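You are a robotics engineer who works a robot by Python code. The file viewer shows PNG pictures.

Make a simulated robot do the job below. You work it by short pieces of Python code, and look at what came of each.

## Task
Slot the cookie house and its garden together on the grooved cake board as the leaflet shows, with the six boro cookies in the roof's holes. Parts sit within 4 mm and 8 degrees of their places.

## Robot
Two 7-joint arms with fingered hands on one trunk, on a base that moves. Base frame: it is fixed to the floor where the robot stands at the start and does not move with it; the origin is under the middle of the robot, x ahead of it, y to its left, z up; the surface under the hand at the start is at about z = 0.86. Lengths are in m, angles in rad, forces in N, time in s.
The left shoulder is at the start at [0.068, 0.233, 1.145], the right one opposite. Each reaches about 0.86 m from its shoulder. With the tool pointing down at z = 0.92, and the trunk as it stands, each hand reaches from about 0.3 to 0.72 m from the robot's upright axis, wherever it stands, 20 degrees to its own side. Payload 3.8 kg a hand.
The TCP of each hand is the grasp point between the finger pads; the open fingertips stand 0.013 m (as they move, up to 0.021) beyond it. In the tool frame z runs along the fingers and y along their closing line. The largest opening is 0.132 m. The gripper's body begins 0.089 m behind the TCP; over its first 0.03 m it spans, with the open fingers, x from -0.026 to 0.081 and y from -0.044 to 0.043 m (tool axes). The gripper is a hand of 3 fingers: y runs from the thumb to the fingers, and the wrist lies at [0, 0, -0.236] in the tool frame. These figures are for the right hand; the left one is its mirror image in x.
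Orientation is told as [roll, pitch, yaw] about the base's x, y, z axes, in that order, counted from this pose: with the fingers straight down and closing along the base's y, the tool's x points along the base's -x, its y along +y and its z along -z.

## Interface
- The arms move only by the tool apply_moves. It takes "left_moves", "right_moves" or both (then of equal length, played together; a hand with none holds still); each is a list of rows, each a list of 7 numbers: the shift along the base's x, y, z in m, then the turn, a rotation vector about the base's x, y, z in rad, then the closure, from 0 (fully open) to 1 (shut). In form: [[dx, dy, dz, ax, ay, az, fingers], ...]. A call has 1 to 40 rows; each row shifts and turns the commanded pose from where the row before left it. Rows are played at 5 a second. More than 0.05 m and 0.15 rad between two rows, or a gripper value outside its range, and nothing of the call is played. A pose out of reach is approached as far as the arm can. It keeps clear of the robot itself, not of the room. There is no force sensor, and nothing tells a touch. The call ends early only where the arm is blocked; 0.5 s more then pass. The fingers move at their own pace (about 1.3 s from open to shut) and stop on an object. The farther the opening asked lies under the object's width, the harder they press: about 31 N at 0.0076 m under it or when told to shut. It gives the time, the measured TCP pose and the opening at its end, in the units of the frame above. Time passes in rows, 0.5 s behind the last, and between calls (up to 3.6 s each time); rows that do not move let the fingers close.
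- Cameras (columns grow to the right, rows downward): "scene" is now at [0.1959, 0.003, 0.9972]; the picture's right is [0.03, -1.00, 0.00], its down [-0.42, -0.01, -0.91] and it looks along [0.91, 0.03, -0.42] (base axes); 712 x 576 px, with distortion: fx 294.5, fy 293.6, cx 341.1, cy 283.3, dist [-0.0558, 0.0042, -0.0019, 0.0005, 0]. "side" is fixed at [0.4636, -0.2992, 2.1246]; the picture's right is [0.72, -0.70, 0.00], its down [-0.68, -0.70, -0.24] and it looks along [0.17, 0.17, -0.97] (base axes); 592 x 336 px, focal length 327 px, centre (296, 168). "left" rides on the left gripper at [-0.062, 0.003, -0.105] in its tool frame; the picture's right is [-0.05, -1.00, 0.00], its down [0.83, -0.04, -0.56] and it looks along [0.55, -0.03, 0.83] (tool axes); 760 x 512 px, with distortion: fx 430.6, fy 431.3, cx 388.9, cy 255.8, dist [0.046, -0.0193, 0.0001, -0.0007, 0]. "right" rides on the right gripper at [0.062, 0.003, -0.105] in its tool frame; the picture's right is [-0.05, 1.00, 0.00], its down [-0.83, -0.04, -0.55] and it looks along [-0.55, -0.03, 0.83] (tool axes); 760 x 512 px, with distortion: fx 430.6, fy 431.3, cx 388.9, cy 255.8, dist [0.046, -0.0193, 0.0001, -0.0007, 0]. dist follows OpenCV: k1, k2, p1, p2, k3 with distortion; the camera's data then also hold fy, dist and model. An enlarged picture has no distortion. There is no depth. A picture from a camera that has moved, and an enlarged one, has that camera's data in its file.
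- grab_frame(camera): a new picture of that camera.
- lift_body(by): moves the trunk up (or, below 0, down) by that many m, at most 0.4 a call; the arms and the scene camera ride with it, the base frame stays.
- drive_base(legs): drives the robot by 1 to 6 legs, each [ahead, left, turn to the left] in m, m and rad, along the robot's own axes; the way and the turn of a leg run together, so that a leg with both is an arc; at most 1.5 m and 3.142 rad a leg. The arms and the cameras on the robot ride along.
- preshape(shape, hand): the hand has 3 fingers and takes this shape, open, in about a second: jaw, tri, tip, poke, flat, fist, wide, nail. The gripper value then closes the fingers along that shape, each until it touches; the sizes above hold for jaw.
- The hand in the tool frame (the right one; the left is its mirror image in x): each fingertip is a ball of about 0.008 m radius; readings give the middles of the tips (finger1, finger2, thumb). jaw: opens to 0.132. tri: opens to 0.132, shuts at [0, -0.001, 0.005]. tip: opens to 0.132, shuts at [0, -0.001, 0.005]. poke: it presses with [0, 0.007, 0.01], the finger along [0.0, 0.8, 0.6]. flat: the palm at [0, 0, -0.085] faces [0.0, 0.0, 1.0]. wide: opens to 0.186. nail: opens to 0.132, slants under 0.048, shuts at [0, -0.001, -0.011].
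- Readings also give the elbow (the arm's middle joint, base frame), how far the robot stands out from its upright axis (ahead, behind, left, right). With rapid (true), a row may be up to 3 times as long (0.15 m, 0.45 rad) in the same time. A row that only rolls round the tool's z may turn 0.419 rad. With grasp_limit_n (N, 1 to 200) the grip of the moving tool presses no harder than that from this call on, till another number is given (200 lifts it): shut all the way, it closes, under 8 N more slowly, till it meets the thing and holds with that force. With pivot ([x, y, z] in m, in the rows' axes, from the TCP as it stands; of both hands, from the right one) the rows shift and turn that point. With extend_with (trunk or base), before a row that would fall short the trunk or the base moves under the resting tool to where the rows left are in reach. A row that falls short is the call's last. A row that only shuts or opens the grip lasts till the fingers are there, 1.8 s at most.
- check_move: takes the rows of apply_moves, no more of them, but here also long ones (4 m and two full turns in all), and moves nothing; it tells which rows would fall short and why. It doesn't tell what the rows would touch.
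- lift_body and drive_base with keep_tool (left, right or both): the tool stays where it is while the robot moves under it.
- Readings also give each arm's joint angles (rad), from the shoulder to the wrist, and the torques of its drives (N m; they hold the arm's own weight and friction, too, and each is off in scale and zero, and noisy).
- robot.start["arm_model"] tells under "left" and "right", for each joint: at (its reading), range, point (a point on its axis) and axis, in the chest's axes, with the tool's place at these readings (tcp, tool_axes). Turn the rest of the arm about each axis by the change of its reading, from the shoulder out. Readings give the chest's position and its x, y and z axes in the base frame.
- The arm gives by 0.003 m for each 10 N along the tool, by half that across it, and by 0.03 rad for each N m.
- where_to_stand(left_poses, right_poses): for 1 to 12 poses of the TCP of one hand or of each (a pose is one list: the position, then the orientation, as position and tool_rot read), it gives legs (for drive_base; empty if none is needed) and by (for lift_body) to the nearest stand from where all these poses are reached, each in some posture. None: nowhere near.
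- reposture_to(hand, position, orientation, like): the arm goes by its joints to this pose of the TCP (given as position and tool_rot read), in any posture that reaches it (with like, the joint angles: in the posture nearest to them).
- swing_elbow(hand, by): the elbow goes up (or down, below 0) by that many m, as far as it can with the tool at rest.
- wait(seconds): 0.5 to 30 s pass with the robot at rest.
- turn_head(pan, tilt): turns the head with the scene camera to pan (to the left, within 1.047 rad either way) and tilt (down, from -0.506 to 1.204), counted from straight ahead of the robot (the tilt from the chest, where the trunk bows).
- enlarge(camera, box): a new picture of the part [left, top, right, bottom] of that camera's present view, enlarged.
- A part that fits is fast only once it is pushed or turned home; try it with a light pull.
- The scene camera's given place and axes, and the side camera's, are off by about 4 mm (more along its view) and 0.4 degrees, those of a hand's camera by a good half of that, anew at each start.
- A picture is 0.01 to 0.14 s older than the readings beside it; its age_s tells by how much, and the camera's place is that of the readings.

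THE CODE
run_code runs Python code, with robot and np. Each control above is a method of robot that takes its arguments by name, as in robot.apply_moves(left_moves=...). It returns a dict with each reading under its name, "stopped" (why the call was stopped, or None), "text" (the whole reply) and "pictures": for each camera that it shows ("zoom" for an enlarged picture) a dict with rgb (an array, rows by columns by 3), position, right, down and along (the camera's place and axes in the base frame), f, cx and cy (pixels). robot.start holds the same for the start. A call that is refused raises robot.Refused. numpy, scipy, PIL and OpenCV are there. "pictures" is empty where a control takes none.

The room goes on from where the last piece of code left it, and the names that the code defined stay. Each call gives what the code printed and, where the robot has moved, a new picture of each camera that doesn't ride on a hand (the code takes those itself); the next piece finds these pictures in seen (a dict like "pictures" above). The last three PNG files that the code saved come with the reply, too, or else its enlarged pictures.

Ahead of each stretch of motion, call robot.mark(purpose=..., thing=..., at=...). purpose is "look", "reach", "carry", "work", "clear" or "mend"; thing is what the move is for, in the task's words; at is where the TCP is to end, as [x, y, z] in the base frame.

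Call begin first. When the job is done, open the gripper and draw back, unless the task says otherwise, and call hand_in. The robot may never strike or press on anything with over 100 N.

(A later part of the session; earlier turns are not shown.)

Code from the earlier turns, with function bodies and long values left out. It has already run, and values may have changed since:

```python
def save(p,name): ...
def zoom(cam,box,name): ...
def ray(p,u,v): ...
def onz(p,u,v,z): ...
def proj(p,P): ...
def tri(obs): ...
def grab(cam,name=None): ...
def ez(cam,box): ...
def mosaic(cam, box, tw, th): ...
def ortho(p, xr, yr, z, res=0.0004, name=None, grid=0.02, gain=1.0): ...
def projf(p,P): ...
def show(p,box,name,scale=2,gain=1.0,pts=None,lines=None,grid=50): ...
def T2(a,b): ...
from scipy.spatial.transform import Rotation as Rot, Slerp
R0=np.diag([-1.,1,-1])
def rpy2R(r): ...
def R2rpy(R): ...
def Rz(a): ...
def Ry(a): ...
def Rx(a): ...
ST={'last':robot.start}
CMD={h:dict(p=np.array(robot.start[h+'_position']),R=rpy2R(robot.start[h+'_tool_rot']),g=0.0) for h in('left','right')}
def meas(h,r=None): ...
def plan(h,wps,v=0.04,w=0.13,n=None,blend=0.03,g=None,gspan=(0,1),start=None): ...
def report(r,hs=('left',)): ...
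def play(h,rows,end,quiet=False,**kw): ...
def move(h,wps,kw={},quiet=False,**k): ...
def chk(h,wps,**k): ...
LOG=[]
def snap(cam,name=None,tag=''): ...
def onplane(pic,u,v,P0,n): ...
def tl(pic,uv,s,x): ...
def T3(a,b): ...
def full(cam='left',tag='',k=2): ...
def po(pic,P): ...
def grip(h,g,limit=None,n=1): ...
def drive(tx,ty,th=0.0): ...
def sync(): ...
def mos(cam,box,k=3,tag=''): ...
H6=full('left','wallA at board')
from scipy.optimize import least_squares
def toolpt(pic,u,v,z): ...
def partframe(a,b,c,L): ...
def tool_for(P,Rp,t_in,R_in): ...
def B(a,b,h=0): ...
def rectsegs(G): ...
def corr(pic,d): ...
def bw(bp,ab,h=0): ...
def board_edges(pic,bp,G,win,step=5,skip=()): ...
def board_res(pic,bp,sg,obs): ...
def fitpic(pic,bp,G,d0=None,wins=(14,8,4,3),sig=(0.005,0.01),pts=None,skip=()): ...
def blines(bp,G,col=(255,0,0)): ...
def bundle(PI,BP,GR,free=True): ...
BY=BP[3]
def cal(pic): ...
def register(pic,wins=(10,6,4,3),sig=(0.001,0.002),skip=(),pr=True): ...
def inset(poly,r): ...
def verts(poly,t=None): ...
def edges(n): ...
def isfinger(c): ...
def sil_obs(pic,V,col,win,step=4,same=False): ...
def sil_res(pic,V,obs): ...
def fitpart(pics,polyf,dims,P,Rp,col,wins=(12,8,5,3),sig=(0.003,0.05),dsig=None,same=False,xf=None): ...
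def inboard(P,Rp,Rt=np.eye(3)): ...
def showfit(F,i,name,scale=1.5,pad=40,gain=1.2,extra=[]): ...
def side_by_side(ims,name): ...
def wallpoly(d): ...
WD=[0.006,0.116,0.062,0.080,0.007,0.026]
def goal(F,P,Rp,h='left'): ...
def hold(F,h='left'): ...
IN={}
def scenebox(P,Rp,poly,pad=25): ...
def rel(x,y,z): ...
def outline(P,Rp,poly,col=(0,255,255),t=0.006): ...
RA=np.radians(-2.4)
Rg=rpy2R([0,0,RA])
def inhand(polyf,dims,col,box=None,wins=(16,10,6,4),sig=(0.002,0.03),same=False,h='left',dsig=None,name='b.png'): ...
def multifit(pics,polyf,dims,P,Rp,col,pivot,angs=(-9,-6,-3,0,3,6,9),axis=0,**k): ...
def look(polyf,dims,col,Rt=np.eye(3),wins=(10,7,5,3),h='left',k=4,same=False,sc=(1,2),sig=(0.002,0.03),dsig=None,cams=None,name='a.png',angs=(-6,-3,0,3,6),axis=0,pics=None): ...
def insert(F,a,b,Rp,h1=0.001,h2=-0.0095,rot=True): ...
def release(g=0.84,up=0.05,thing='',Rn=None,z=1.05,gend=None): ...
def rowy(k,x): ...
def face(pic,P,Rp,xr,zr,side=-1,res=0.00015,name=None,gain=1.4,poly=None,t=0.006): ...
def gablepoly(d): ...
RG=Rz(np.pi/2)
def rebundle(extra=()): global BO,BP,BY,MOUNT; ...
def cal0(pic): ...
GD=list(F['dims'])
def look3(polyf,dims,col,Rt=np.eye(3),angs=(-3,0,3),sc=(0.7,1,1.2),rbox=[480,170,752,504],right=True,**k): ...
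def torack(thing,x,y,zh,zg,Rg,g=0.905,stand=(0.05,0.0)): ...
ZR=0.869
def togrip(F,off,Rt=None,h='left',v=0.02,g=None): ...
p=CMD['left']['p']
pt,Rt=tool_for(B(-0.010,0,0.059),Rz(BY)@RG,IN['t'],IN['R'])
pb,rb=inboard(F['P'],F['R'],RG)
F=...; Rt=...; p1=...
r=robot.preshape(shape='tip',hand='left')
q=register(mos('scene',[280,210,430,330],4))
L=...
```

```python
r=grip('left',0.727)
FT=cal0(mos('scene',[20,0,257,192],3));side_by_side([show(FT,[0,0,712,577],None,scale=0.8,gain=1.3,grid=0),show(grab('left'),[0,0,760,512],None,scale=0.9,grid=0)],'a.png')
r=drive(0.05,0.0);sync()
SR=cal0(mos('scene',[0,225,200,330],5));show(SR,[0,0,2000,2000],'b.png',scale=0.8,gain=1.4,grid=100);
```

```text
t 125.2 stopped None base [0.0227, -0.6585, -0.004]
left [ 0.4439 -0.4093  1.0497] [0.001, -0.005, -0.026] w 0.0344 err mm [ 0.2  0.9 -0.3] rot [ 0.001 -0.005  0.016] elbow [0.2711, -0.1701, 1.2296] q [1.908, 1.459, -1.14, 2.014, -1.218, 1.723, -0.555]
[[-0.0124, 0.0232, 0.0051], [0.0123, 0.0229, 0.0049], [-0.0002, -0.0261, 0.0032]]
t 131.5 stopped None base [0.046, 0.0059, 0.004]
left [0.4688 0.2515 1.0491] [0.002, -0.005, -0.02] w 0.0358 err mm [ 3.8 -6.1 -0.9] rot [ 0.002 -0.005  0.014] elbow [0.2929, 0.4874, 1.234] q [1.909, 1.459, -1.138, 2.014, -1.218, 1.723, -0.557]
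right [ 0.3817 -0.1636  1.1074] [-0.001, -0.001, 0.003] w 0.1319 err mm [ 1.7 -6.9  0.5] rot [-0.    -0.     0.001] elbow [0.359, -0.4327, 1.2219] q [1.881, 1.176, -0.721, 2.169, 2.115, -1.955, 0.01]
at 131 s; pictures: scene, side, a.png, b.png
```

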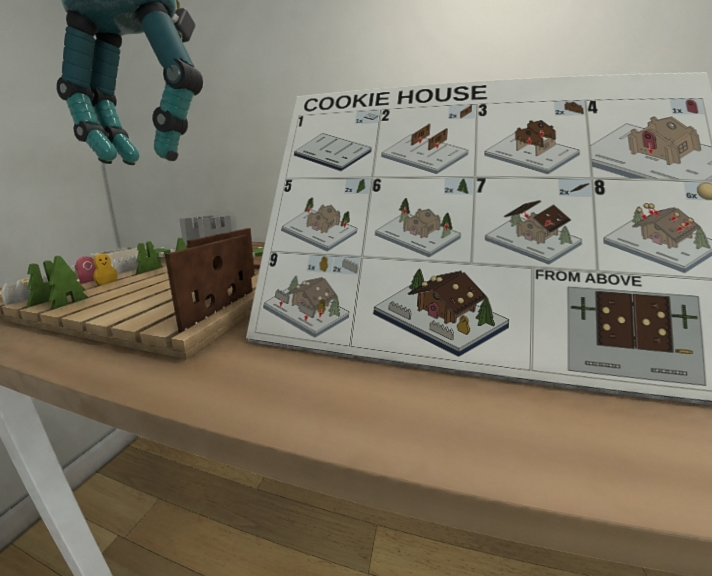

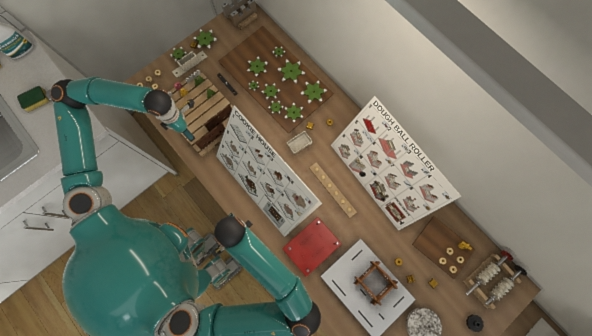

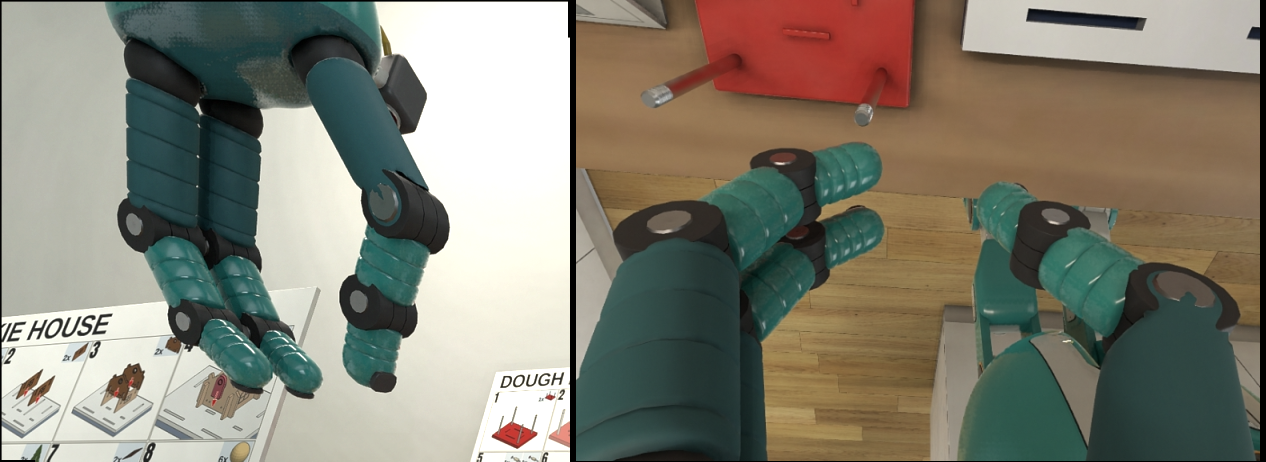

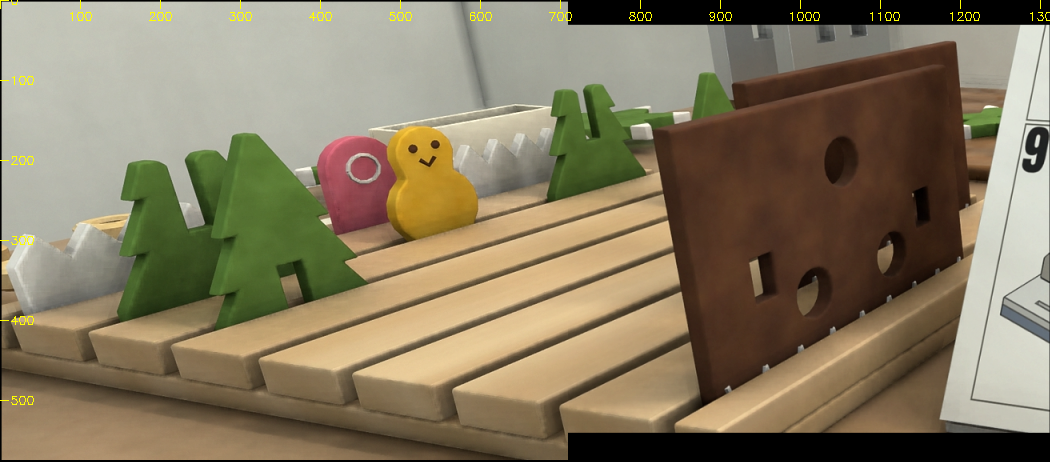

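```python
def rp(k,x): return np.array([x,rowy(k,x),ZR])
kw=dict(res=0.00016,gain=1.5)
side_by_side([face(SR,rp(8,0.572),Rz(RA),(-0.025,0.025),(0,0.07),**kw),face(SR,rp(7,0.572),Rz(RA),(-0.025,0.025),(0,0.07),**kw),face(SR,rp(7,0.645),Rz(RA),(-0.035,0.035),(0,0.07),**kw),face(SR,rp(6,0.49),Rz(RA),(-0.035,0.035),(0,0.07),**kw)],'a.png')
side_by_side([face(SR,rp(8,0.497),Rz(RA),(-0.045,0.045),(0,0.05),**kw),face(SR,rp(8,0.645),Rz(RA),(-0.045,0.045),(0,0.05),**kw),face(SR,rp(7,0.49),Rz(RA),(-0.035,0.035),(0,0.07),**kw)],'b.png')
```

```text
at 131 s; pictures: a.png, b.png
```

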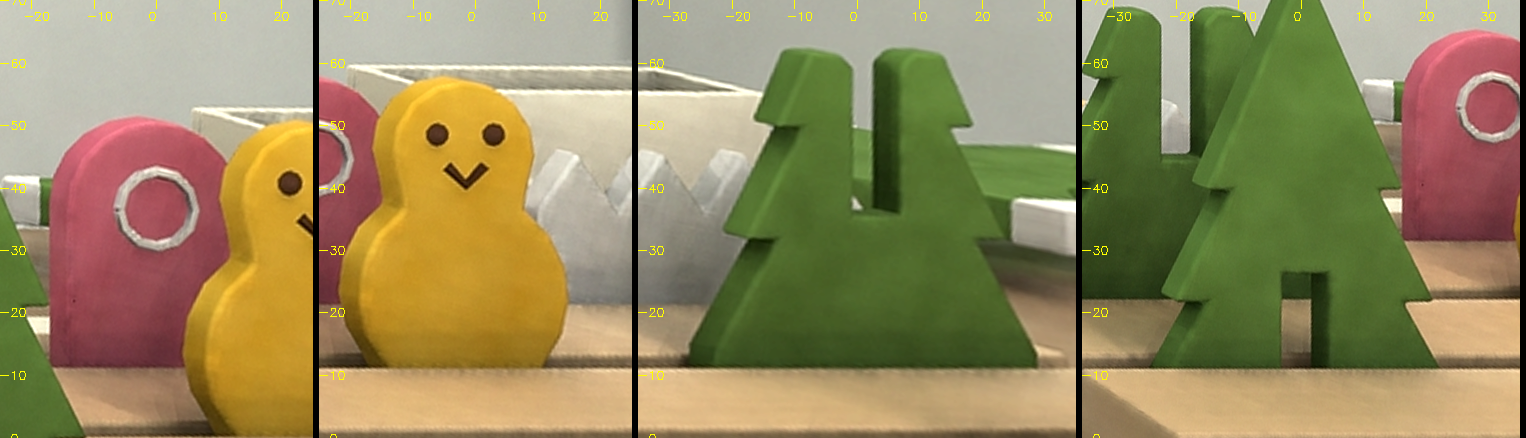

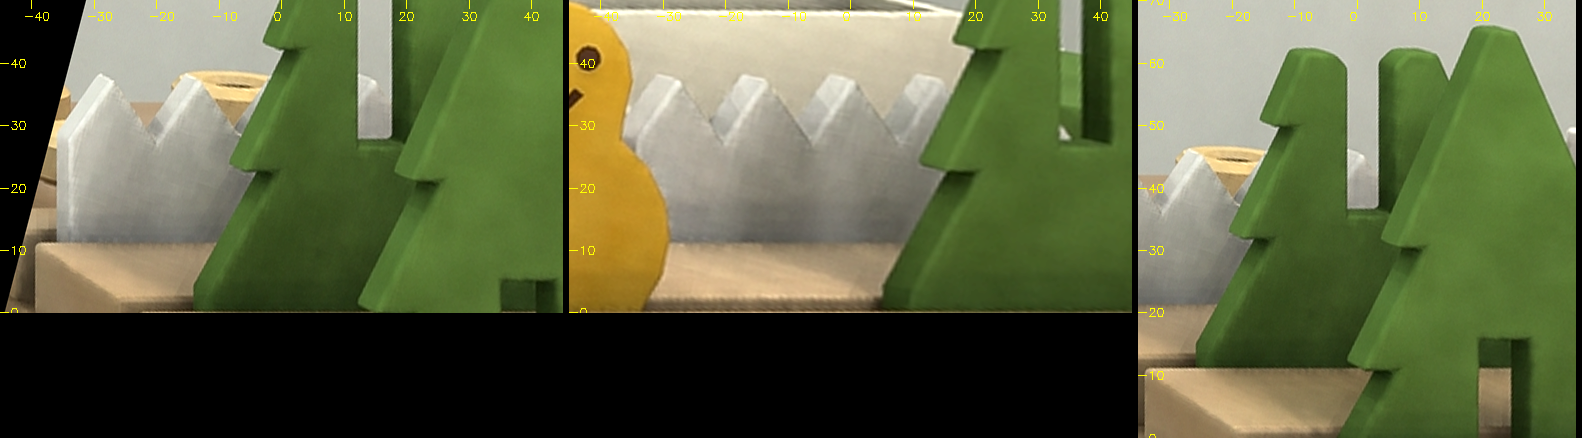

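```python
def doorpoly(d):
    t,W,H=d;r=W/2;return [(-r,0),(r,0)]+[(r*np.cos(a),H-r+r*np.sin(a)) for a in np.linspace(0,np.pi,11)]
DD=[0.006,0.028,0.050]
def over(x,y,zh,Rg,g=0.905):
    p=CMD['left']['p']
    return move('left',[((p[0]+0.7*(x-p[0]),p[1]+0.75*(y-p[1]),max(1.04,zh+0.03)),Rg),((x,y,zh+0.03),None),((x,y,zh),None)],g=g,gspan=(0,0.5))
def setR(h='left'):
    CMD[h]['R']=meas(h)[1]
setR()
PD=rp(8,0.573)
robot.mark(purpose='reach',thing='door',at=[0.573,float(PD[1]),0.912])
r=over(0.573,PD[1]+0.0015,0.96,Rg);print(r['left_fingertips'])
hq=cal0(full('left'));sq=cal0(mos('scene',[30,190,170,300],5))
F=fitpart([hq,sq],doorpoly,DD,PD,Rz(RA),'pink',sig=(0.002,0.005),wins=(12,8,5,3))
print(F['P'],np.degrees(Rot.from_matrix(F['R']).as_rotvec()))
side_by_side([showfit(F,0,None,0.8,pad=300),showfit(F,1,None,2)],'a.png');
```

```text
t 134.0 stopped None base [0.046, 0.0061, 0.004]
left [0.5719 0.5039 0.9593] [-0.002, 0.002, -0.037] w 0.0129 err mm [-1.1 -1.5 -0.7] rot [-0.002  0.002  0.005] elbow [0.2738, 0.5104, 1.1882] q [1.628, 1.527, -1.237, 1.262, -1.396, 1.583, -1.487]
[[-0.0117, 0.0145, 0.0051], [0.0123, 0.0141, 0.0048], [-0.0002, -0.0153, 0.0038]]
fit n [73, 50] med [0.18, 0.11] sd [0.12 0.11 0.05 2.39 3.56 1.92]
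[0.572  0.5042 0.8693] [-0.0661 -0.0814 -2.3435]
at 134 s; pictures: scene, side, a.png
```

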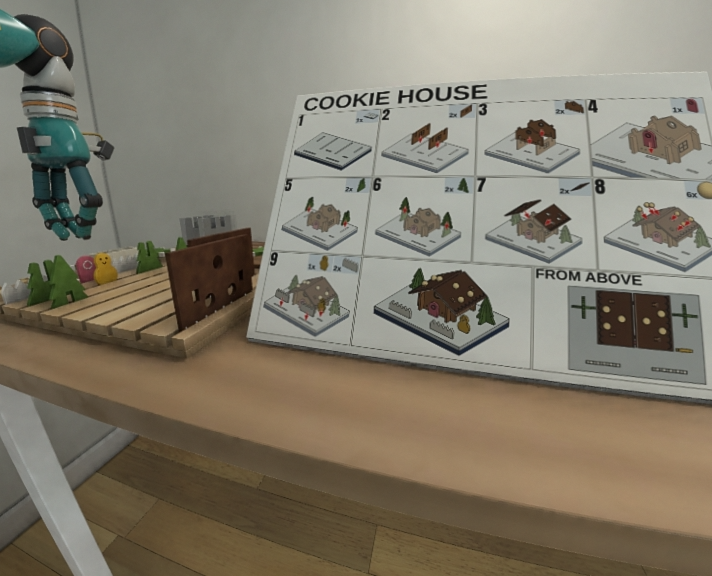

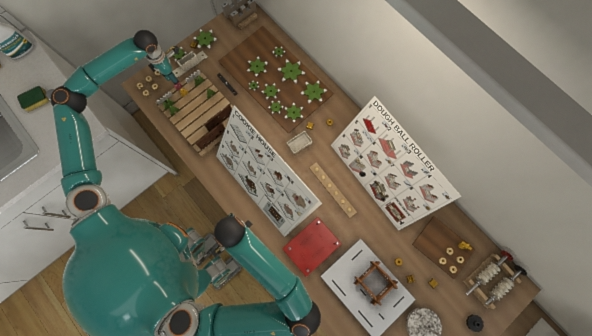

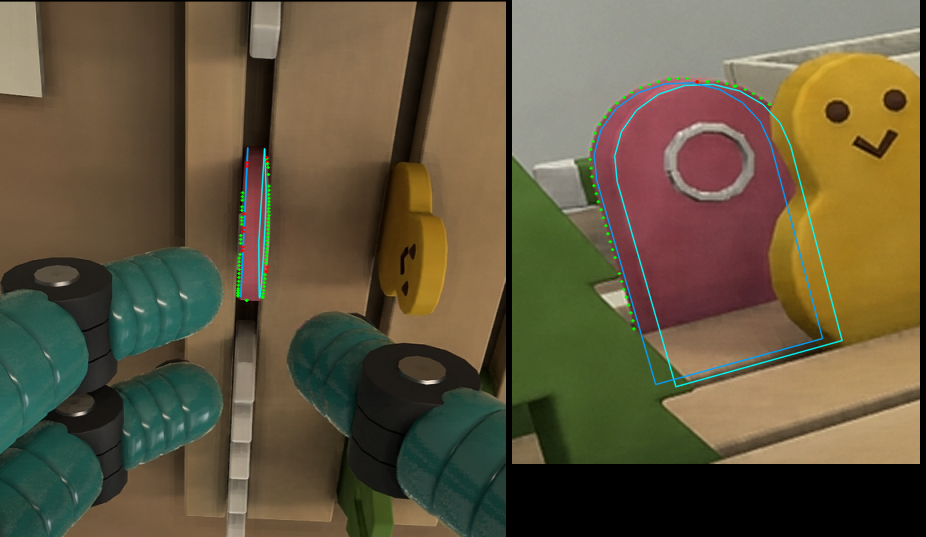

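```python
r=togrip(F,(0,0.0015,0.043))
hq=cal0(full('left'));sq=cal0(mos('scene',[30,215,170,300],5))
F=fitpart([hq,sq],doorpoly,DD,F['P'],F['R'],'pink',sig=(0.002,0.005),wins=(8,5,3));p,R=meas('left');print(R.T@(F['P']-p))
side_by_side([showfit(F,0,None,1,pad=150),showfit(F,1,None,2,pad=90)],'a.png');
```

```text
t 135.4 stopped None base [0.046, 0.0061, 0.004]
left [0.5722 0.5085 0.9144] [-0.002, 0.0, -0.037] w 0.0129 err mm [-0.9  1.2  1.4] rot [-0.002  0.     0.005] elbow [0.2773, 0.5135, 1.1725] q [1.539, 1.511, -1.25, 1.272, -1.4, 1.478, -1.489]
fit n [86, 20] med [0.64, 0.09] sd [0.16 0.06 0.16 1.6  6.32 2.51]
[ 0.0011 -0.006   0.0454]
at 135 s; pictures: scene, side, a.png
```

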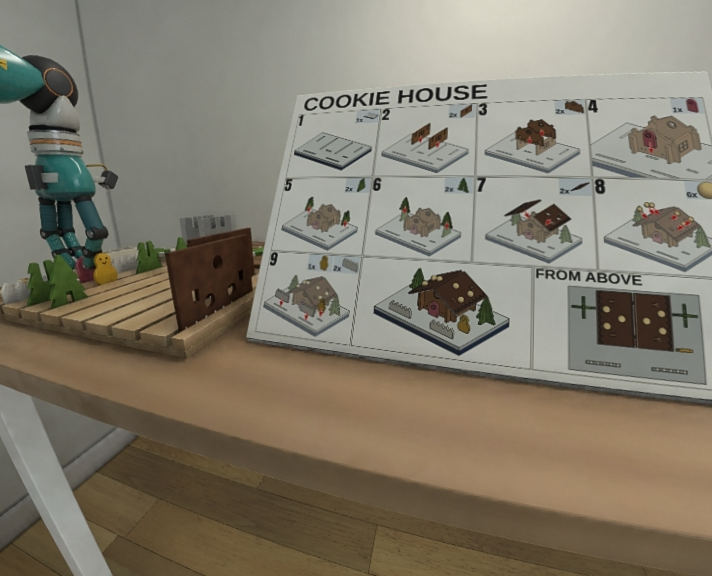

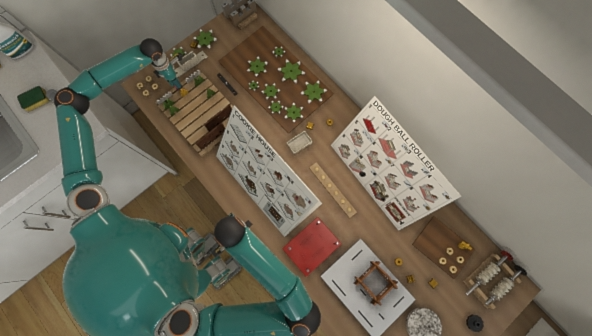

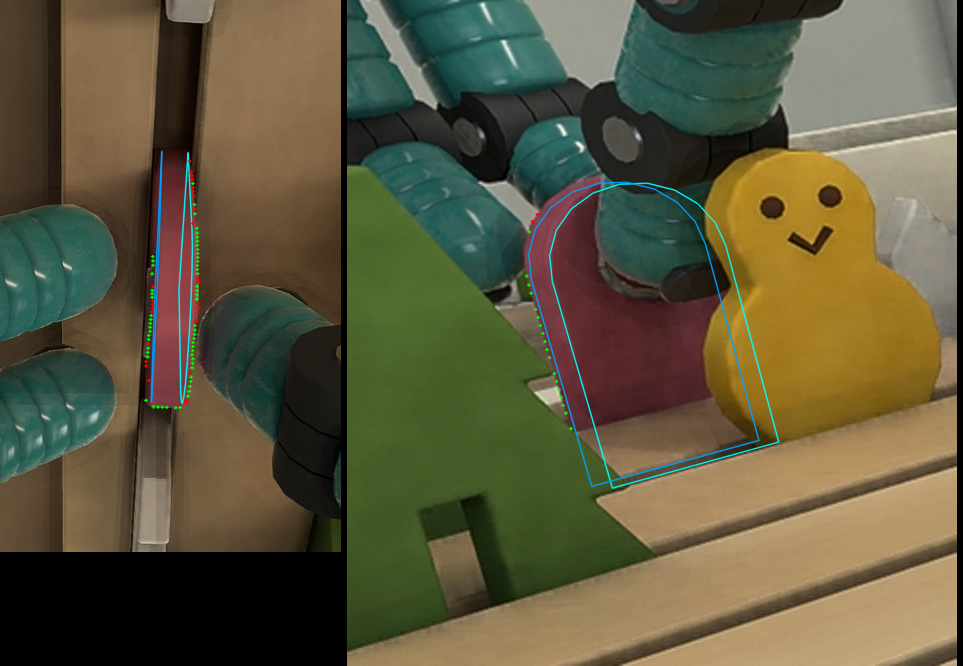

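```python
p=CMD['left']['p'];r=move('left',[(p+[-0.0004,-0.0022,-0.002],None)],n=1)
r=grip('left',1.0,15)
p,R=meas('left');IN['t']=np.array([0,-0.001,0.043]);IN['R']=R0.copy()
robot.mark(purpose='carry',thing='door',at=B(-0.078,0.05,0.033).tolist())
p=CMD['left']['p'];r=move('left',[(p+[0,0,0.03],None)],v=0.015)
F=inhand(doorpoly,DD,'pink',name=None)
side_by_side([showfit(F,0,None,1,pad=150),showfit(F,1,None,3,pad=40)],'a.png');
```

```text
t 135.8 stopped None base [0.046, 0.0061, 0.004]
left [0.572  0.5045 0.9124] [-0.002, 0.0, -0.037] w 0.0129 err mm [-0.7 -0.6  1.4] rot [-0.002  0.     0.005] elbow [0.2735, 0.5159, 1.1703] q [1.536, 1.511, -1.25, 1.283, -1.401, 1.473, -1.482]
t 137.3 stopped None base [0.046, 0.0061, 0.004]
left [0.5721 0.5047 0.9124] [0.0, 0.0, -0.037] w 0.0034 err mm [-0.6 -0.4  1.4] rot [0.    0.    0.005] elbow [0.2753, 0.5172, 1.1726] q [1.536, 1.511, -1.25, 1.281, -1.401, 1.473, -1.482]
[[-0.0118, 0.0092, 0.0042], [0.0126, 0.0091, 0.0043], [0.0004, -0.0092, 0.0037]]
t 138.6 stopped None base [0.046, 0.0061, 0.004]
left [0.5705 0.5053 0.9407] [-0.002, 0.0, -0.037] w 0.0034 err mm [-2.2  0.2 -0.3] rot [-0.002  0.     0.005] elbow [0.2711, 0.5159, 1.1832] q [1.581, 1.524, -1.229, 1.274, -1.401, 1.541, -1.484]
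fit n [71, 36] med [0.23, 0.13] sd [0.17 0.08 0.12 1.51 6.   3.35]
in hand [-2.2139 -1.0489 40.0271] [-1.61 -0.09  1.16]
at 139 s; pictures: scene, side, a.png
```

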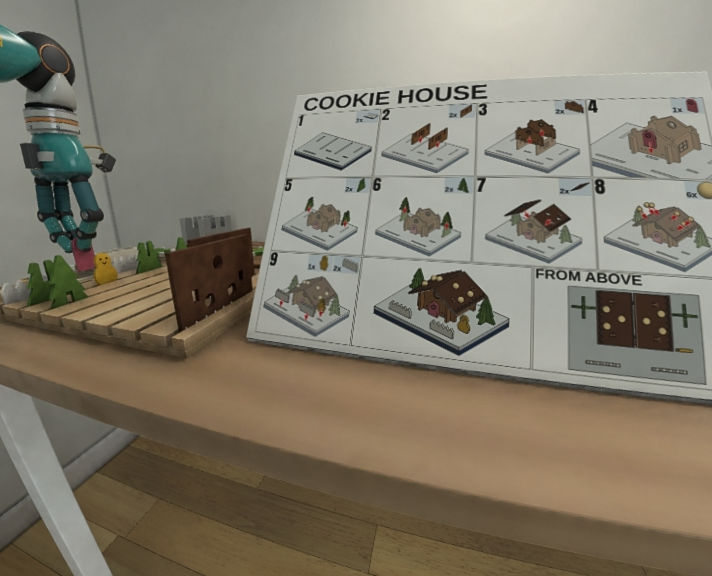

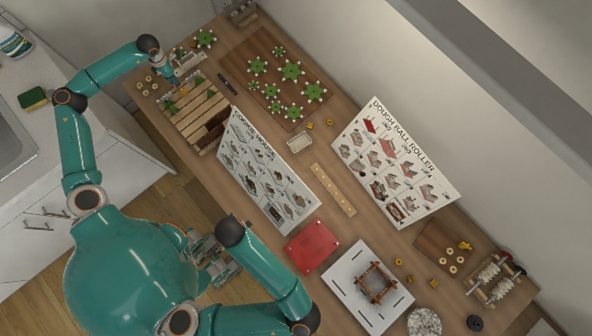

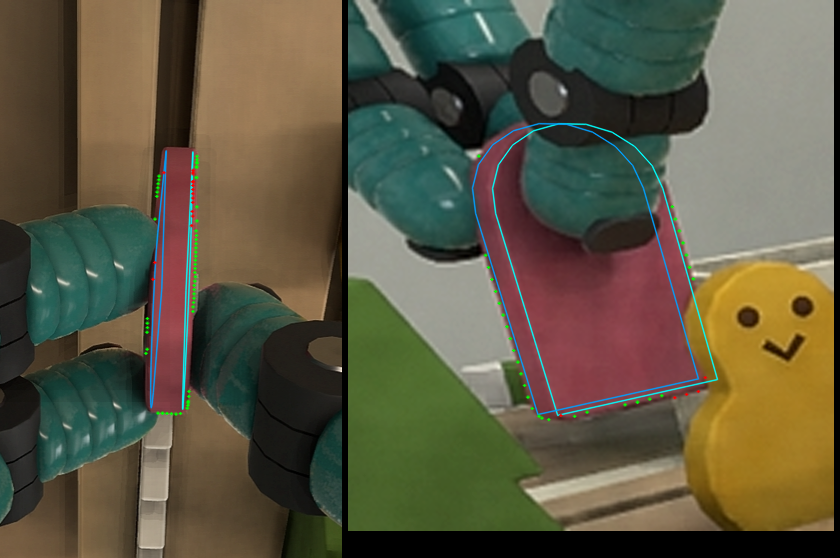

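```python
AM=robot.start['arm_model']
def fk(h,q,base):
    m=AM[h];T=np.eye(4);pts=[]
    for i in range(7):
        ax=np.array(m['axis'][i]);pt=np.array(m['point'][i]);pts.append(T[:3,:3]@pt+T[:3,3])
        Rj=Rot.from_rotvec(ax/np.linalg.norm(ax)*(q[i]-m['at'][i])).as_matrix();Tj=np.eye(4);Tj[:3,:3]=Rj;Tj[:3,3]=pt-Rj@pt;T=T@Tj
    C=np.array(robot.start['chest axes']).T;Rb=Rz(base[2]);c=Rb@(np.array(robot.start['chest position'])-[0.0016,0,0])+[base[0],base[1],base[3] if len(base)>3 else 0];C=Rb@C
    p=C@(T[:3,:3]@np.array(m['tcp'])+T[:3,3])+c;R=C@T[:3,:3]@np.array(m['tool_axes']).T
    return p,R,np.array(pts)@C.T+c
def ik(h,p,R,base,q0):
    rg=np.array(AM[h]['range']);q0=np.clip(q0,rg[:,0]+1e-3,rg[:,1]-1e-3)
    def f(q):
        a,b,_=fk(h,q,base);return np.r_[(a-p)*100,Rot.from_matrix(b@R.T).as_rotvec()*30,(q-q0)*0.05,0.02*(q-rg.mean(1))/np.diff(rg)[:,0]]
    s=least_squares(f,q0,bounds=(rg[:,0],rg[:,1]));a,b,pts=fk(h,s.x,base)
    return s.x,np.linalg.norm(a-p),np.linalg.norm(Rot.from_matrix(b@R.T).as_rotvec()),pts
def ikpath(h,poses,base,q0,n=6,pr=True):
    q=np.array(q0);p0,R0_,_=fk(h,q,base);rg=np.array(AM[h]['range'])
    for p,R in poses:
        sl=Slerp([0,1],Rot.from_matrix([R0_,R]));worst=0
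        for t in np.linspace(0,1,n+1)[1:]:
            q,e,er,pts=ik(h,p0+(np.array(p)-p0)*t,sl(t).as_matrix(),base,q);worst=max(worst,e+er*0.1)
        p0,R0_=np.array(p),R
        if pr: print('  err %.4f'%worst,'q',q.round(2),'margin %.2f'%np.min(np.minimum(q-rg[:,0],rg[:,1]-q)),'elbow',pts[3].round(3),'wrist',pts[5].round(3))
    return q
s=ST['last'];print(fk('left',s['left_joint angles'],s['robot x, y, heading'])[0],s['left_position'],s['chest position'],s['chest axes'])
qc=np.array([1.908,1.459,-1.138,2.016,-1.218,1.723,-0.559])
RH=Rz(BY)@Ry(-np.radians(82))@R0
print(RH)
for base in[(-0.06,-0.68,0),(-0.12,-0.68,0),(-0.10,-0.76,0)]:
    print(base);ikpath('left',[(B(-.078,.05,.035),Rz(BY+np.pi/2)@R0),(B(-.078,.05,.09),Rz(BY+np.pi/2)@R0),(B(-.12,.05,.06),RH),(B(-.083,.05,.024),RH),(B(-.028,0,.024),RH)],base,qc)
```

```text
[0.5688 0.5135 0.9343] [0.5705, 0.5053, 0.9407] [0.0682, 0.0002, 1.1301] [[0.9412, 0.0039, -0.3378], [-0.0042, 1.0, 0.0], [0.3378, 0.0014, 0.9412]]
[[-0.139   0.0514  0.989 ]
 [ 0.0071  0.9987 -0.0509]
 [-0.9903  0.     -0.1392]]
(-0.06, -0.68, 0)
  err 0.0000 q [ 1.85  1.   -1.35  1.57 -1.46  1.52  0.92] margin 0.49 elbow [ 0.291 -0.291  1.172] wrist [ 0.482 -0.521  1.159]
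  err 0.0000 q [ 1.93  1.01 -1.31  1.54 -1.39  1.61  0.91] margin 0.39 elbow [ 0.288 -0.294  1.196] wrist [ 0.482 -0.521  1.214]
  err 0.0242 q [ 2.35  0.46 -2.57  2.44 -2.86  1.89  1.37] margin 0.00 elbow [ 0.308 -0.475  1.258] wrist [ 0.201 -0.54   0.986]
  err 0.0310 q [ 2.28  0.43 -2.57  2.26 -2.86  1.79  1.35] margin 0.00 elbow [ 0.316 -0.479  1.233] wrist [ 0.238 -0.552  0.953]
  err 0.0277 q [ 2.31  0.37 -2.57  2.05 -2.86  1.58  1.32] margin 0.00 elbow [ 0.312 -0.5    1.236] wrist [ 0.293 -0.58   0.949]
(-0.12, -0.68, 0)
  err 0.0000 q [ 1.87  0.86 -1.36  1.23 -1.46  1.54  0.73] margin 0.47 elbow [ 0.25  -0.332  1.165] wrist [ 0.482 -0.521  1.159]
  err 0.0000 q [ 1.95  0.87 -1.34  1.2  -1.42  1.63  0.72] margin 0.37 elbow [ 0.248 -0.336  1.191] wrist [ 0.482 -0.521  1.214]
  err 0.0307 q [ 2.39  0.51 -2.57  2.26 -2.86  1.66  1.29] margin 0.00 elbow [ 0.243 -0.462  1.273] wrist [ 0.202 -0.55   0.99 ]
  err 0.0351 q [ 2.29  0.46 -2.57  2.07 -2.86  1.57  1.27] margin 0.00 elbow [ 0.254 -0.469  1.241] wrist [ 0.241 -0.559  0.956]
  err 0.0319 q [ 2.29  0.39 -2.57  1.85 -2.86  1.39  1.25] margin 0.00 elbow [ 0.254 -0.492  1.232] wrist [ 0.294 -0.587  0.951]
(-0.1, -0.76, 0)
  err 0.0000 q [ 1.81  1.07 -1.34  1.39 -1.46  1.53  0.66] margin 0.48 elbow [ 0.238 -0.349  1.168] wrist [ 0.482 -0.521  1.159]
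  err 0.0000 q [ 1.89  1.08 -1.31  1.36 -1.41  1.63  0.65] margin 0.37 elbow [ 0.236 -0.352  1.191] wrist [ 0.482 -0.521  1.214]
  err 0.0671 q [ 2.36  0.66 -2.57  2.37 -2.86  1.73  1.23] margin 0.00 elbow [ 0.261 -0.494  1.274] wrist [ 0.205 -0.601  1.001]
  err 0.0686 q [ 2.28  0.61 -2.57  2.18 -2.86  1.63  1.23] margin 0.00 elbow [ 0.273 -0.503  1.246] wrist [ 0.245 -0.607  0.966]
  err 0.0646 q [ 2.29  0.53 -2.57  1.98 -2.86  1.46  1.22] margin 0.00 elbow [ 0.275 -0.528  1.243] wrist [ 0.296 -0.629  0.962]
at 139 s; pictures: none, as the robot has not moved
```

```python
def ikall(h,p,R,base,n=14,seed=0):
    rg=np.array(AM[h]['range']);rs=np.random.RandomState(seed);out=[]
    for i in range(n):
        q0=rg[:,0]+rs.rand(7)*np.diff(rg)[:,0]
        def f(q):
            a,b,_=fk(h,q,base);return np.r_[(a-p)*100,Rot.from_matrix(b@R.T).as_rotvec()*30,0.3*((q-rg.mean(1))/np.diff(rg)[:,0]*2)**3]
        s=least_squares(f,q0,bounds=(rg[:,0],rg[:,1]),max_nfev=60);a,b,pts=fk(h,s.x,base)
        if np.linalg.norm(a-p)<0.001 and not any(np.abs(s.x-o[0]).max()<0.2 for o in out): out.append((s.x,pts))
    for q,pts in out: print('  q',q.round(2),'margin %.2f'%np.min(np.minimum(q-rg[:,0],rg[:,1]-q)),'elbow',pts[3].round(3))
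    return out
for base in[(-0.05,-0.66,0),(-0.14,-0.66,0),(-0.12,-0.78,0),(-0.14,-0.58,0)]:
    print(base);ikall('left',B(-.083,.05,.024),RH,base)
```

```text
(-0.05, -0.66, 0)
  q [ 0.46  0.46 -0.53  2.28 -0.56 -1.06  2.45] margin 0.23 elbow [ 0.067 -0.299  0.824]
  q [ 0.32  0.13 -0.32  2.27 -0.47 -0.86  2.04] margin 0.24 elbow [ 0.012 -0.391  0.796]
  q [ 1.61  0.97 -1.87  2.31 -0.35 -1.7  -2.65] margin 0.21 elbow [ 0.289 -0.252  1.092]
  q [ 0.49  0.52 -0.57  2.28  2.57  1.09 -0.63] margin 0.23 elbow [ 0.078 -0.286  0.833]
(-0.14, -0.66, 0)
  q [ 0.61  0.34 -0.37  2.   -0.43 -0.9   2.32] margin 0.51 elbow [ 0.026 -0.341  0.826]
  q [ 0.55  0.14 -0.21  2.   -0.38 -0.81  2.04] margin 0.51 elbow [ 0.001 -0.398  0.808]
  q [ 1.74  0.95 -1.91  2.03 -0.24 -1.44 -2.54] margin 0.46 elbow [ 0.212 -0.27   1.123]
  q [ 0.71  0.55 -0.55  2.01  2.69  1.01 -0.54] margin 0.18 elbow [ 0.059 -0.289  0.86 ]
(-0.12, -0.78, 0)
  q [ 0.48 -0.1   0.32  2.11 -2.86  0.8  -1.95] margin 0.00 elbow [-0.011 -0.574  0.802]
  q [ 0.41  0.26  0.06  2.1   0.06 -0.73  1.76] margin 0.41 elbow [-0.019 -0.465  0.807]
  q [ 1.52  1.33 -1.78  2.14 -0.47 -1.2  -2.55] margin 0.38 elbow [ 0.147 -0.288  1.122]
  q [ 2.1  -0.36  2.57  2.11  0.34 -1.46 -0.53] margin 0.00 elbow [ 0.192 -0.755  1.107]
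(-0.14, -0.58, 0)
  q [ 1.86  0.69 -1.97  1.92 -0.07 -1.55 -2.48] margin 0.46 elbow [ 0.244 -0.275  1.131]
  q [ 0.65  0.07 -0.4   1.9  -0.61 -0.89  2.24] margin 0.47 elbow [ 0.025 -0.35   0.815]
  q [ 0.73  0.24 -0.54  1.9   2.54  1.01 -0.7 ] margin 0.33 elbow [ 0.057 -0.305  0.83 ]
at 139 s; pictures: none, as the robot has not moved
```

```python
print('cabinet foot',onz(H6,800,651,0),onz(H6,1440,690,0),'top?',[onz(H6,775,1000,z) for z in(0.3,0.6,0.9)])
qr=np.array(ST['last']['right_joint angles'])
def RHt(tilt): return Rz(BY)@Ry(-np.radians(tilt))@Rz(np.pi)@R0
for base in[(-0.10,-0.50,0),(-0.08,-0.46,0)]:
    print(base);b=np.array([base[0],base[1],0])
    ikpath('right',[(b+[0.42,-0.17,1.09],Rz(1.2)@Ry(0.15)@R0),(b+[0.48,-0.13,1.04],Rz(0.0)@Ry(-0.7)@Rz(2.2)@R0),(B(-.125,.05,.06),RHt(75)),(B(-.083,.05,.024),RHt(82)),(B(-.028,0,.024),RHt(82))],base,qr)
    ikpath('left',[(B(-.078,.05,.035),Rz(BY+np.pi/2)@R0)],base,qc)
show(H6,[600,550,1488,1005],'a.png',scale=1,gain=1.3,grid=100);
```

```text
cabinet foot [-0.6181 -0.5097  0.    ] [-0.7034 -1.7481  0.    ] top? [array([-1.2823, -0.4751,  0.3   ]), array([-0.6704, -0.4544,  0.6   ]), array([-0.0585, -0.4337,  0.9   ])]
(-0.1, -0.5, 0)
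  err 0.0000 q [ 2.01  1.09 -1.03  1.85  1.95 -2.01 -1.47] margin 0.00 elbow [ 0.229 -0.901  1.229] wrist [ 0.333 -0.637  1.324]
  err 0.0000 q [ 1.87  1.16 -1.09  2.36  1.16 -1.65 -2.18] margin 0.16 elbow [ 0.22  -0.928  1.198] wrist [ 0.228 -0.63   1.221]
  err 0.0000 q [ 1.97  0.56 -1.83  2.12  0.28 -1.85 -2.51] margin 0.16 elbow [ 0.29  -0.753  1.157] wrist [ 0.207 -0.507  1.009]
  err 0.0000 q [ 1.89  0.51 -1.94  1.92  0.09 -1.78 -2.47] margin 0.22 elbow [ 0.291 -0.745  1.122] wrist [ 0.243 -0.509  0.945]
  err 0.0000 q [ 1.88  0.66 -1.97  1.87  0.01 -1.59 -2.46] margin 0.42 elbow [ 0.286 -0.794  1.133] wrist [ 0.296 -0.562  0.945]
  err 0.0000 q [ 1.99  0.43 -1.4   0.98 -1.44  1.54  0.92] margin 0.47 elbow [ 0.289 -0.293  1.165] wrist [ 0.482 -0.521  1.159]
(-0.08, -0.46, 0)
  err 0.0000 q [ 2.01  1.09 -1.03  1.85  1.95 -2.01 -1.47] margin 0.00 elbow [ 0.249 -0.861  1.229] wrist [ 0.353 -0.597  1.324]
  err 0.0000 q [ 1.87  1.16 -1.09  2.36  1.16 -1.65 -2.18] margin 0.16 elbow [ 0.24  -0.888  1.198] wrist [ 0.248 -0.59   1.221]
  err 0.0000 q [ 1.93  0.67 -1.86  2.27  0.21 -1.9  -2.5 ] margin 0.10 elbow [ 0.306 -0.749  1.154] wrist [ 0.207 -0.507  1.009]
  err 0.0000 q [ 1.85  0.61 -1.96  2.06  0.01 -1.84 -2.46] margin 0.17 elbow [ 0.307 -0.742  1.121] wrist [ 0.243 -0.509  0.945]
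  err 0.0000 q [ 1.85  0.78 -2.    2.   -0.06 -1.62 -2.46] margin 0.38 elbow [ 0.296 -0.792  1.135] wrist [ 0.296 -0.562  0.945]
  err 0.0000 q [ 2.02  0.35 -1.41  0.97 -1.43  1.53  0.99] margin 0.48 elbow [ 0.305 -0.28   1.167] wrist [ 0.482 -0.521  1.159]
at 139 s; pictures: a.png
```

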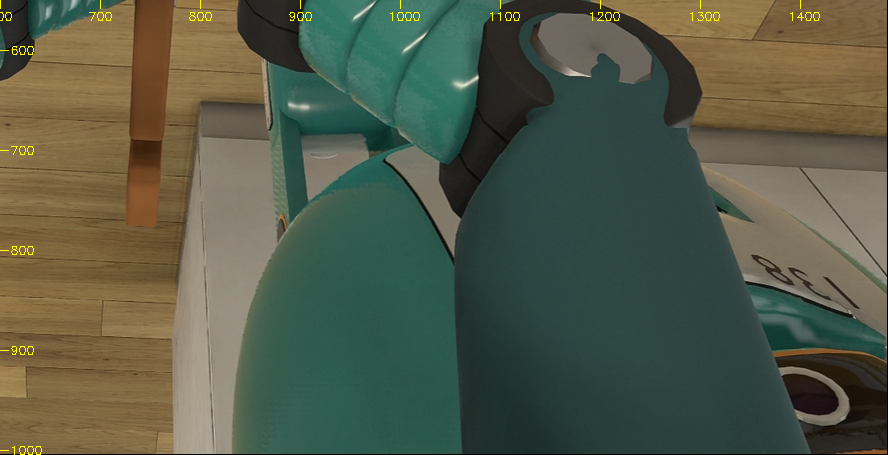

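```python
p=CMD['left']['p'];r=move('left',[((p[0],p[1],1.03),None),((0.52,0.40,1.06),None),(rel(0.42,0.25,1.06),None)])
r=drive(-0.10,-0.52);sync();setR();setR('right')
F=inhand(doorpoly,DD,'pink',name=None)
pt,Rt=tool_for(B(-0.078,0.052,0.008),Rz(BY)@RG,IN['t'],IN['R'])
r=move('left',[((0.40,-0.46,1.06),rpy2R([0,0,0.9])),(pt+[0,0,0.08],Rt),(pt,None)],w=0.14)
F=look3(doorpoly,DD,'pink',RG,angs=(-8,-4,0,4),right=False,sc=(1.2,1,3),wins=(14,10,7,5,3))
```

```text
t 141.6 stopped None base [0.046, 0.0061, 0.004]
left [0.4658 0.2592 1.0609] [-0.001, -0.001, -0.038] w 0.0034 err mm [0.8 1.4 0.9] rot [-0.001 -0.001  0.004] elbow [0.287, 0.4922, 1.232] q [1.939, 1.487, -1.126, 2.009, -1.185, 1.751, -0.588]
t 146.7 stopped None base [-0.1006, -0.5267, 0.003]
left [ 0.3196 -0.2657  1.0593] [-0.003, 0.001, -0.038] w 0.0034 err mm [ 1.   9.7 -0.7] rot [-0.003  0.001  0.005] elbow [0.1411, -0.0335, 1.2356] q [1.932, 1.484, -1.131, 2.007, -1.189, 1.745, -0.592]
right [ 0.2368 -0.6862  1.1079] [-0.001, -0.001, 0.003] w 0.1319 err mm [ 1.9 10.5  0.5] rot [-0.     0.     0.002] elbow [0.2143, -0.96, 1.2217] q [1.895, 1.185, -0.731, 2.169, 2.122, -1.948, 0.007]
fit n [130, 82] med [0.58, 0.35] sd [0.08 0.03 0.06 1.11 4.48 1.85]
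in hand [-1.8719 -0.8843 40.0544] [-2.14 -0.1   1.64]
t 150.1 stopped None base [-0.1007, -0.5269, 0.003]
left [ 0.482  -0.5214  0.9374] [0.038, 0.0, 1.491] w 0.0034 err mm [-0.4 -0.4  1.3] rot [0.002 0.001 0.   ] elbow [0.2939, -0.3039, 1.1814] q [2.011, 0.489, -1.435, 1.005, -1.367, 1.557, 0.855]
reg left [ 1.9 -0.7 -0.3  0.9 -0.1 -1.4] 144 0.1
reg scene [ 0.   0.1  0.1  0.  -0.   0.3] 276 0.08
start 0 fit n [75, 100] med [0.44, 0.28] sd [0.03 0.07 0.05 3.85 1.16 2.85]
in board [-77.67  52.65   8.96] [ 0.37 -0.95 -0.01] pred [-78.4   51.67   9.35] [0.13 0.04 0.01]
at 150 s; pictures: scene, side, a.png
```

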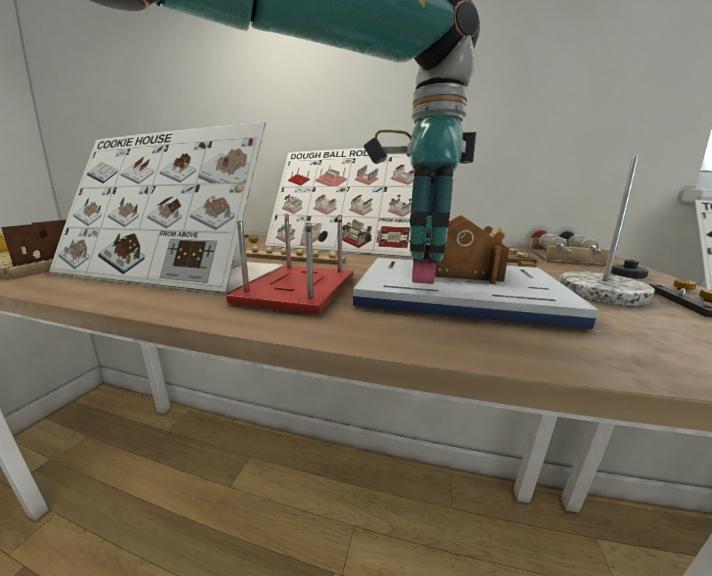

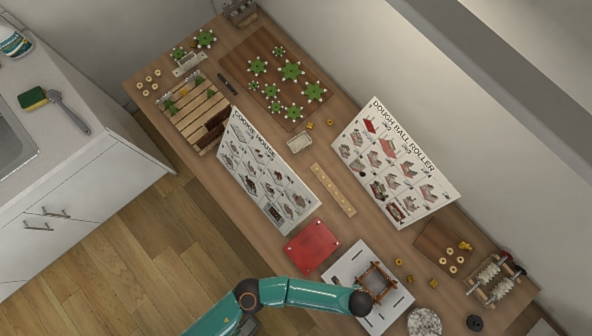

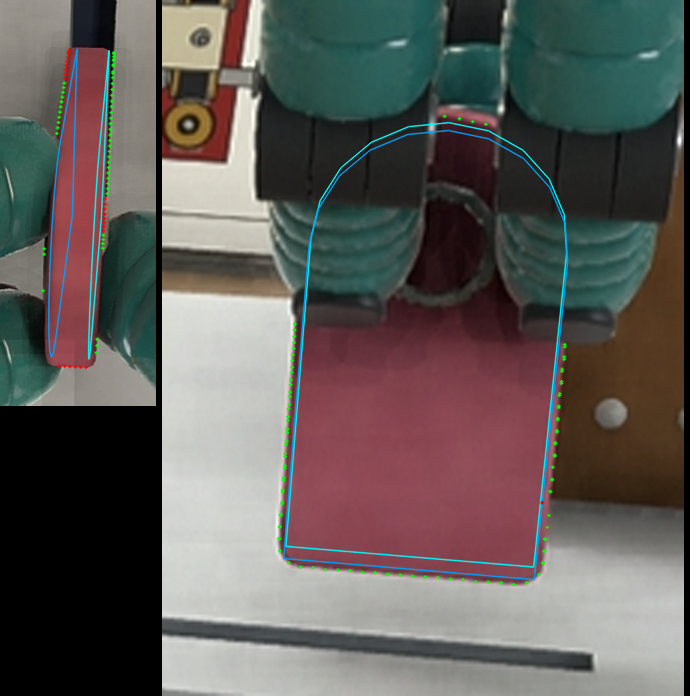

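```python
F=multifit(F['pics'],doorpoly,DD,F['P'],F['R'],'pink',F['P']+[0,0,0.036],(-4,-2,0,2,4),0,wins=(7,5,3),sig=(0.002,0.03),dsig=[0.0001,0.0005,0.001]);print(F['dims']*1000,inboard(F['P'],F['R'],RG))
DD=list(F['dims']);hold(F)
pt,Rt=goal(F,B(-0.078,0.052,0.002),Rz(BY)@RG)
r=move('left',[(pt,Rt)],v=0.005,w=0.02)
F=look3(doorpoly,DD,'pink',RG,right=False,sc=(1.5,1,2))
```

```text
start 2 fit n [92, 97] med [0.28, 0.26] sd [0.03 0.06 0.05 3.68 1.01 1.5 ]
[ 6.3329 28.1949 50.4544] (array([-77.92,  52.6 ,   9.04]), array([ 0.28, -0.46, -0.64]))
t 151.1 stopped None base [-0.1007, -0.5269, 0.003]
left [ 0.4822 -0.5233  0.9302] [0.046, 0.003, 1.501] w 0.0039 err mm [-0.4 -1.9  1.2] rot [ 0.004  0.001 -0.001] elbow [0.2903, -0.3012, 1.174] q [1.998, 0.48, -1.436, 0.991, -1.367, 1.552, 0.853]
reg left [ 2.  -0.1 -0.8 -1.  -1.3 -0.2] 144 0.09
reg scene [ 0.   0.   0.1  0.  -0.2  0.1] 266 0.07
start -3 fit n [74, 74] med [0.12, 0.26] sd [0.02 0.07 0.16 4.36 0.99 1.45]
in board [-77.73  51.96   1.98] [-0.08 -0.06  0.2 ] pred [-77.97  50.6    1.83] [ 0.11  0.01 -0.07]
at 151 s; pictures: scene, side, a.png
```

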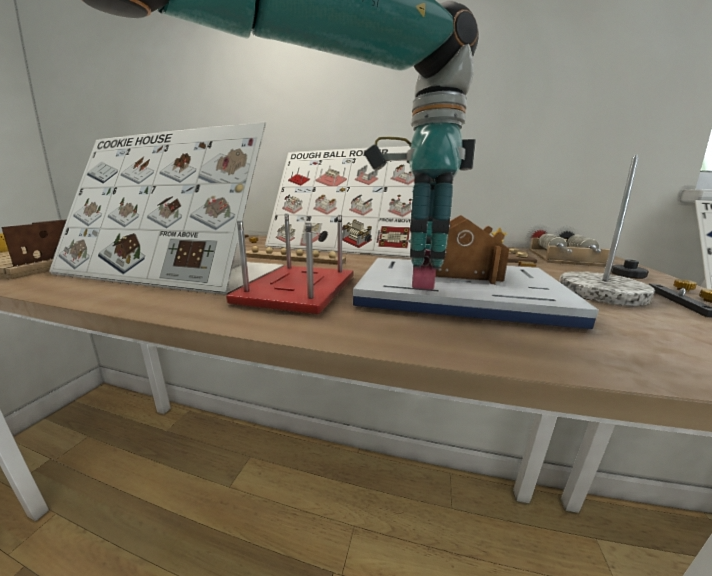

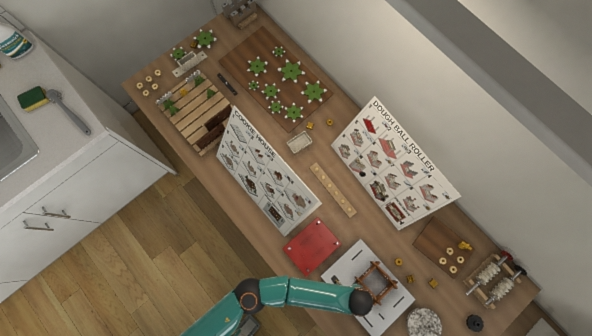

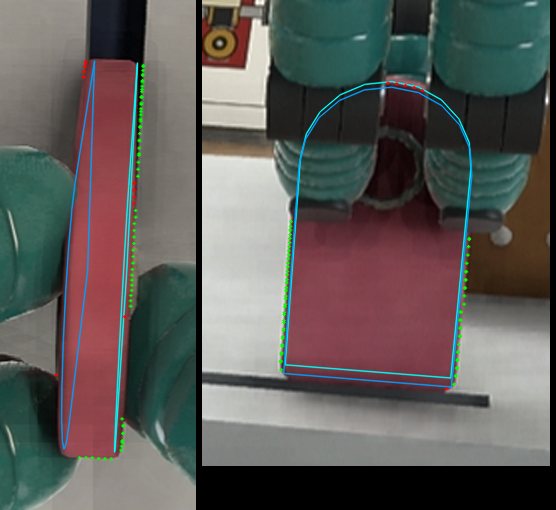

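```python
hq=F['pics'][0];z=ez('left',[335,90,462,176]);show(z,[200,0,560,512],'a.png',scale=2,gain=1.5,grid=20)
zq=corr(z,LOG[-2]['d'])
print(projf(zq,np.array([B(-0.078+s*0.00335,0.068,0) for s in(-1,1)])),projf(zq,np.array([B(-0.078+s*0.003,0.066,0.0025) for s in(-1,1)])))
```

```text
[[305.7517 178.8179]
 [422.1589 184.7456]] [[308.3652 227.2698]
 [413.2833 232.6521]]
at 151 s; pictures: a.png
```

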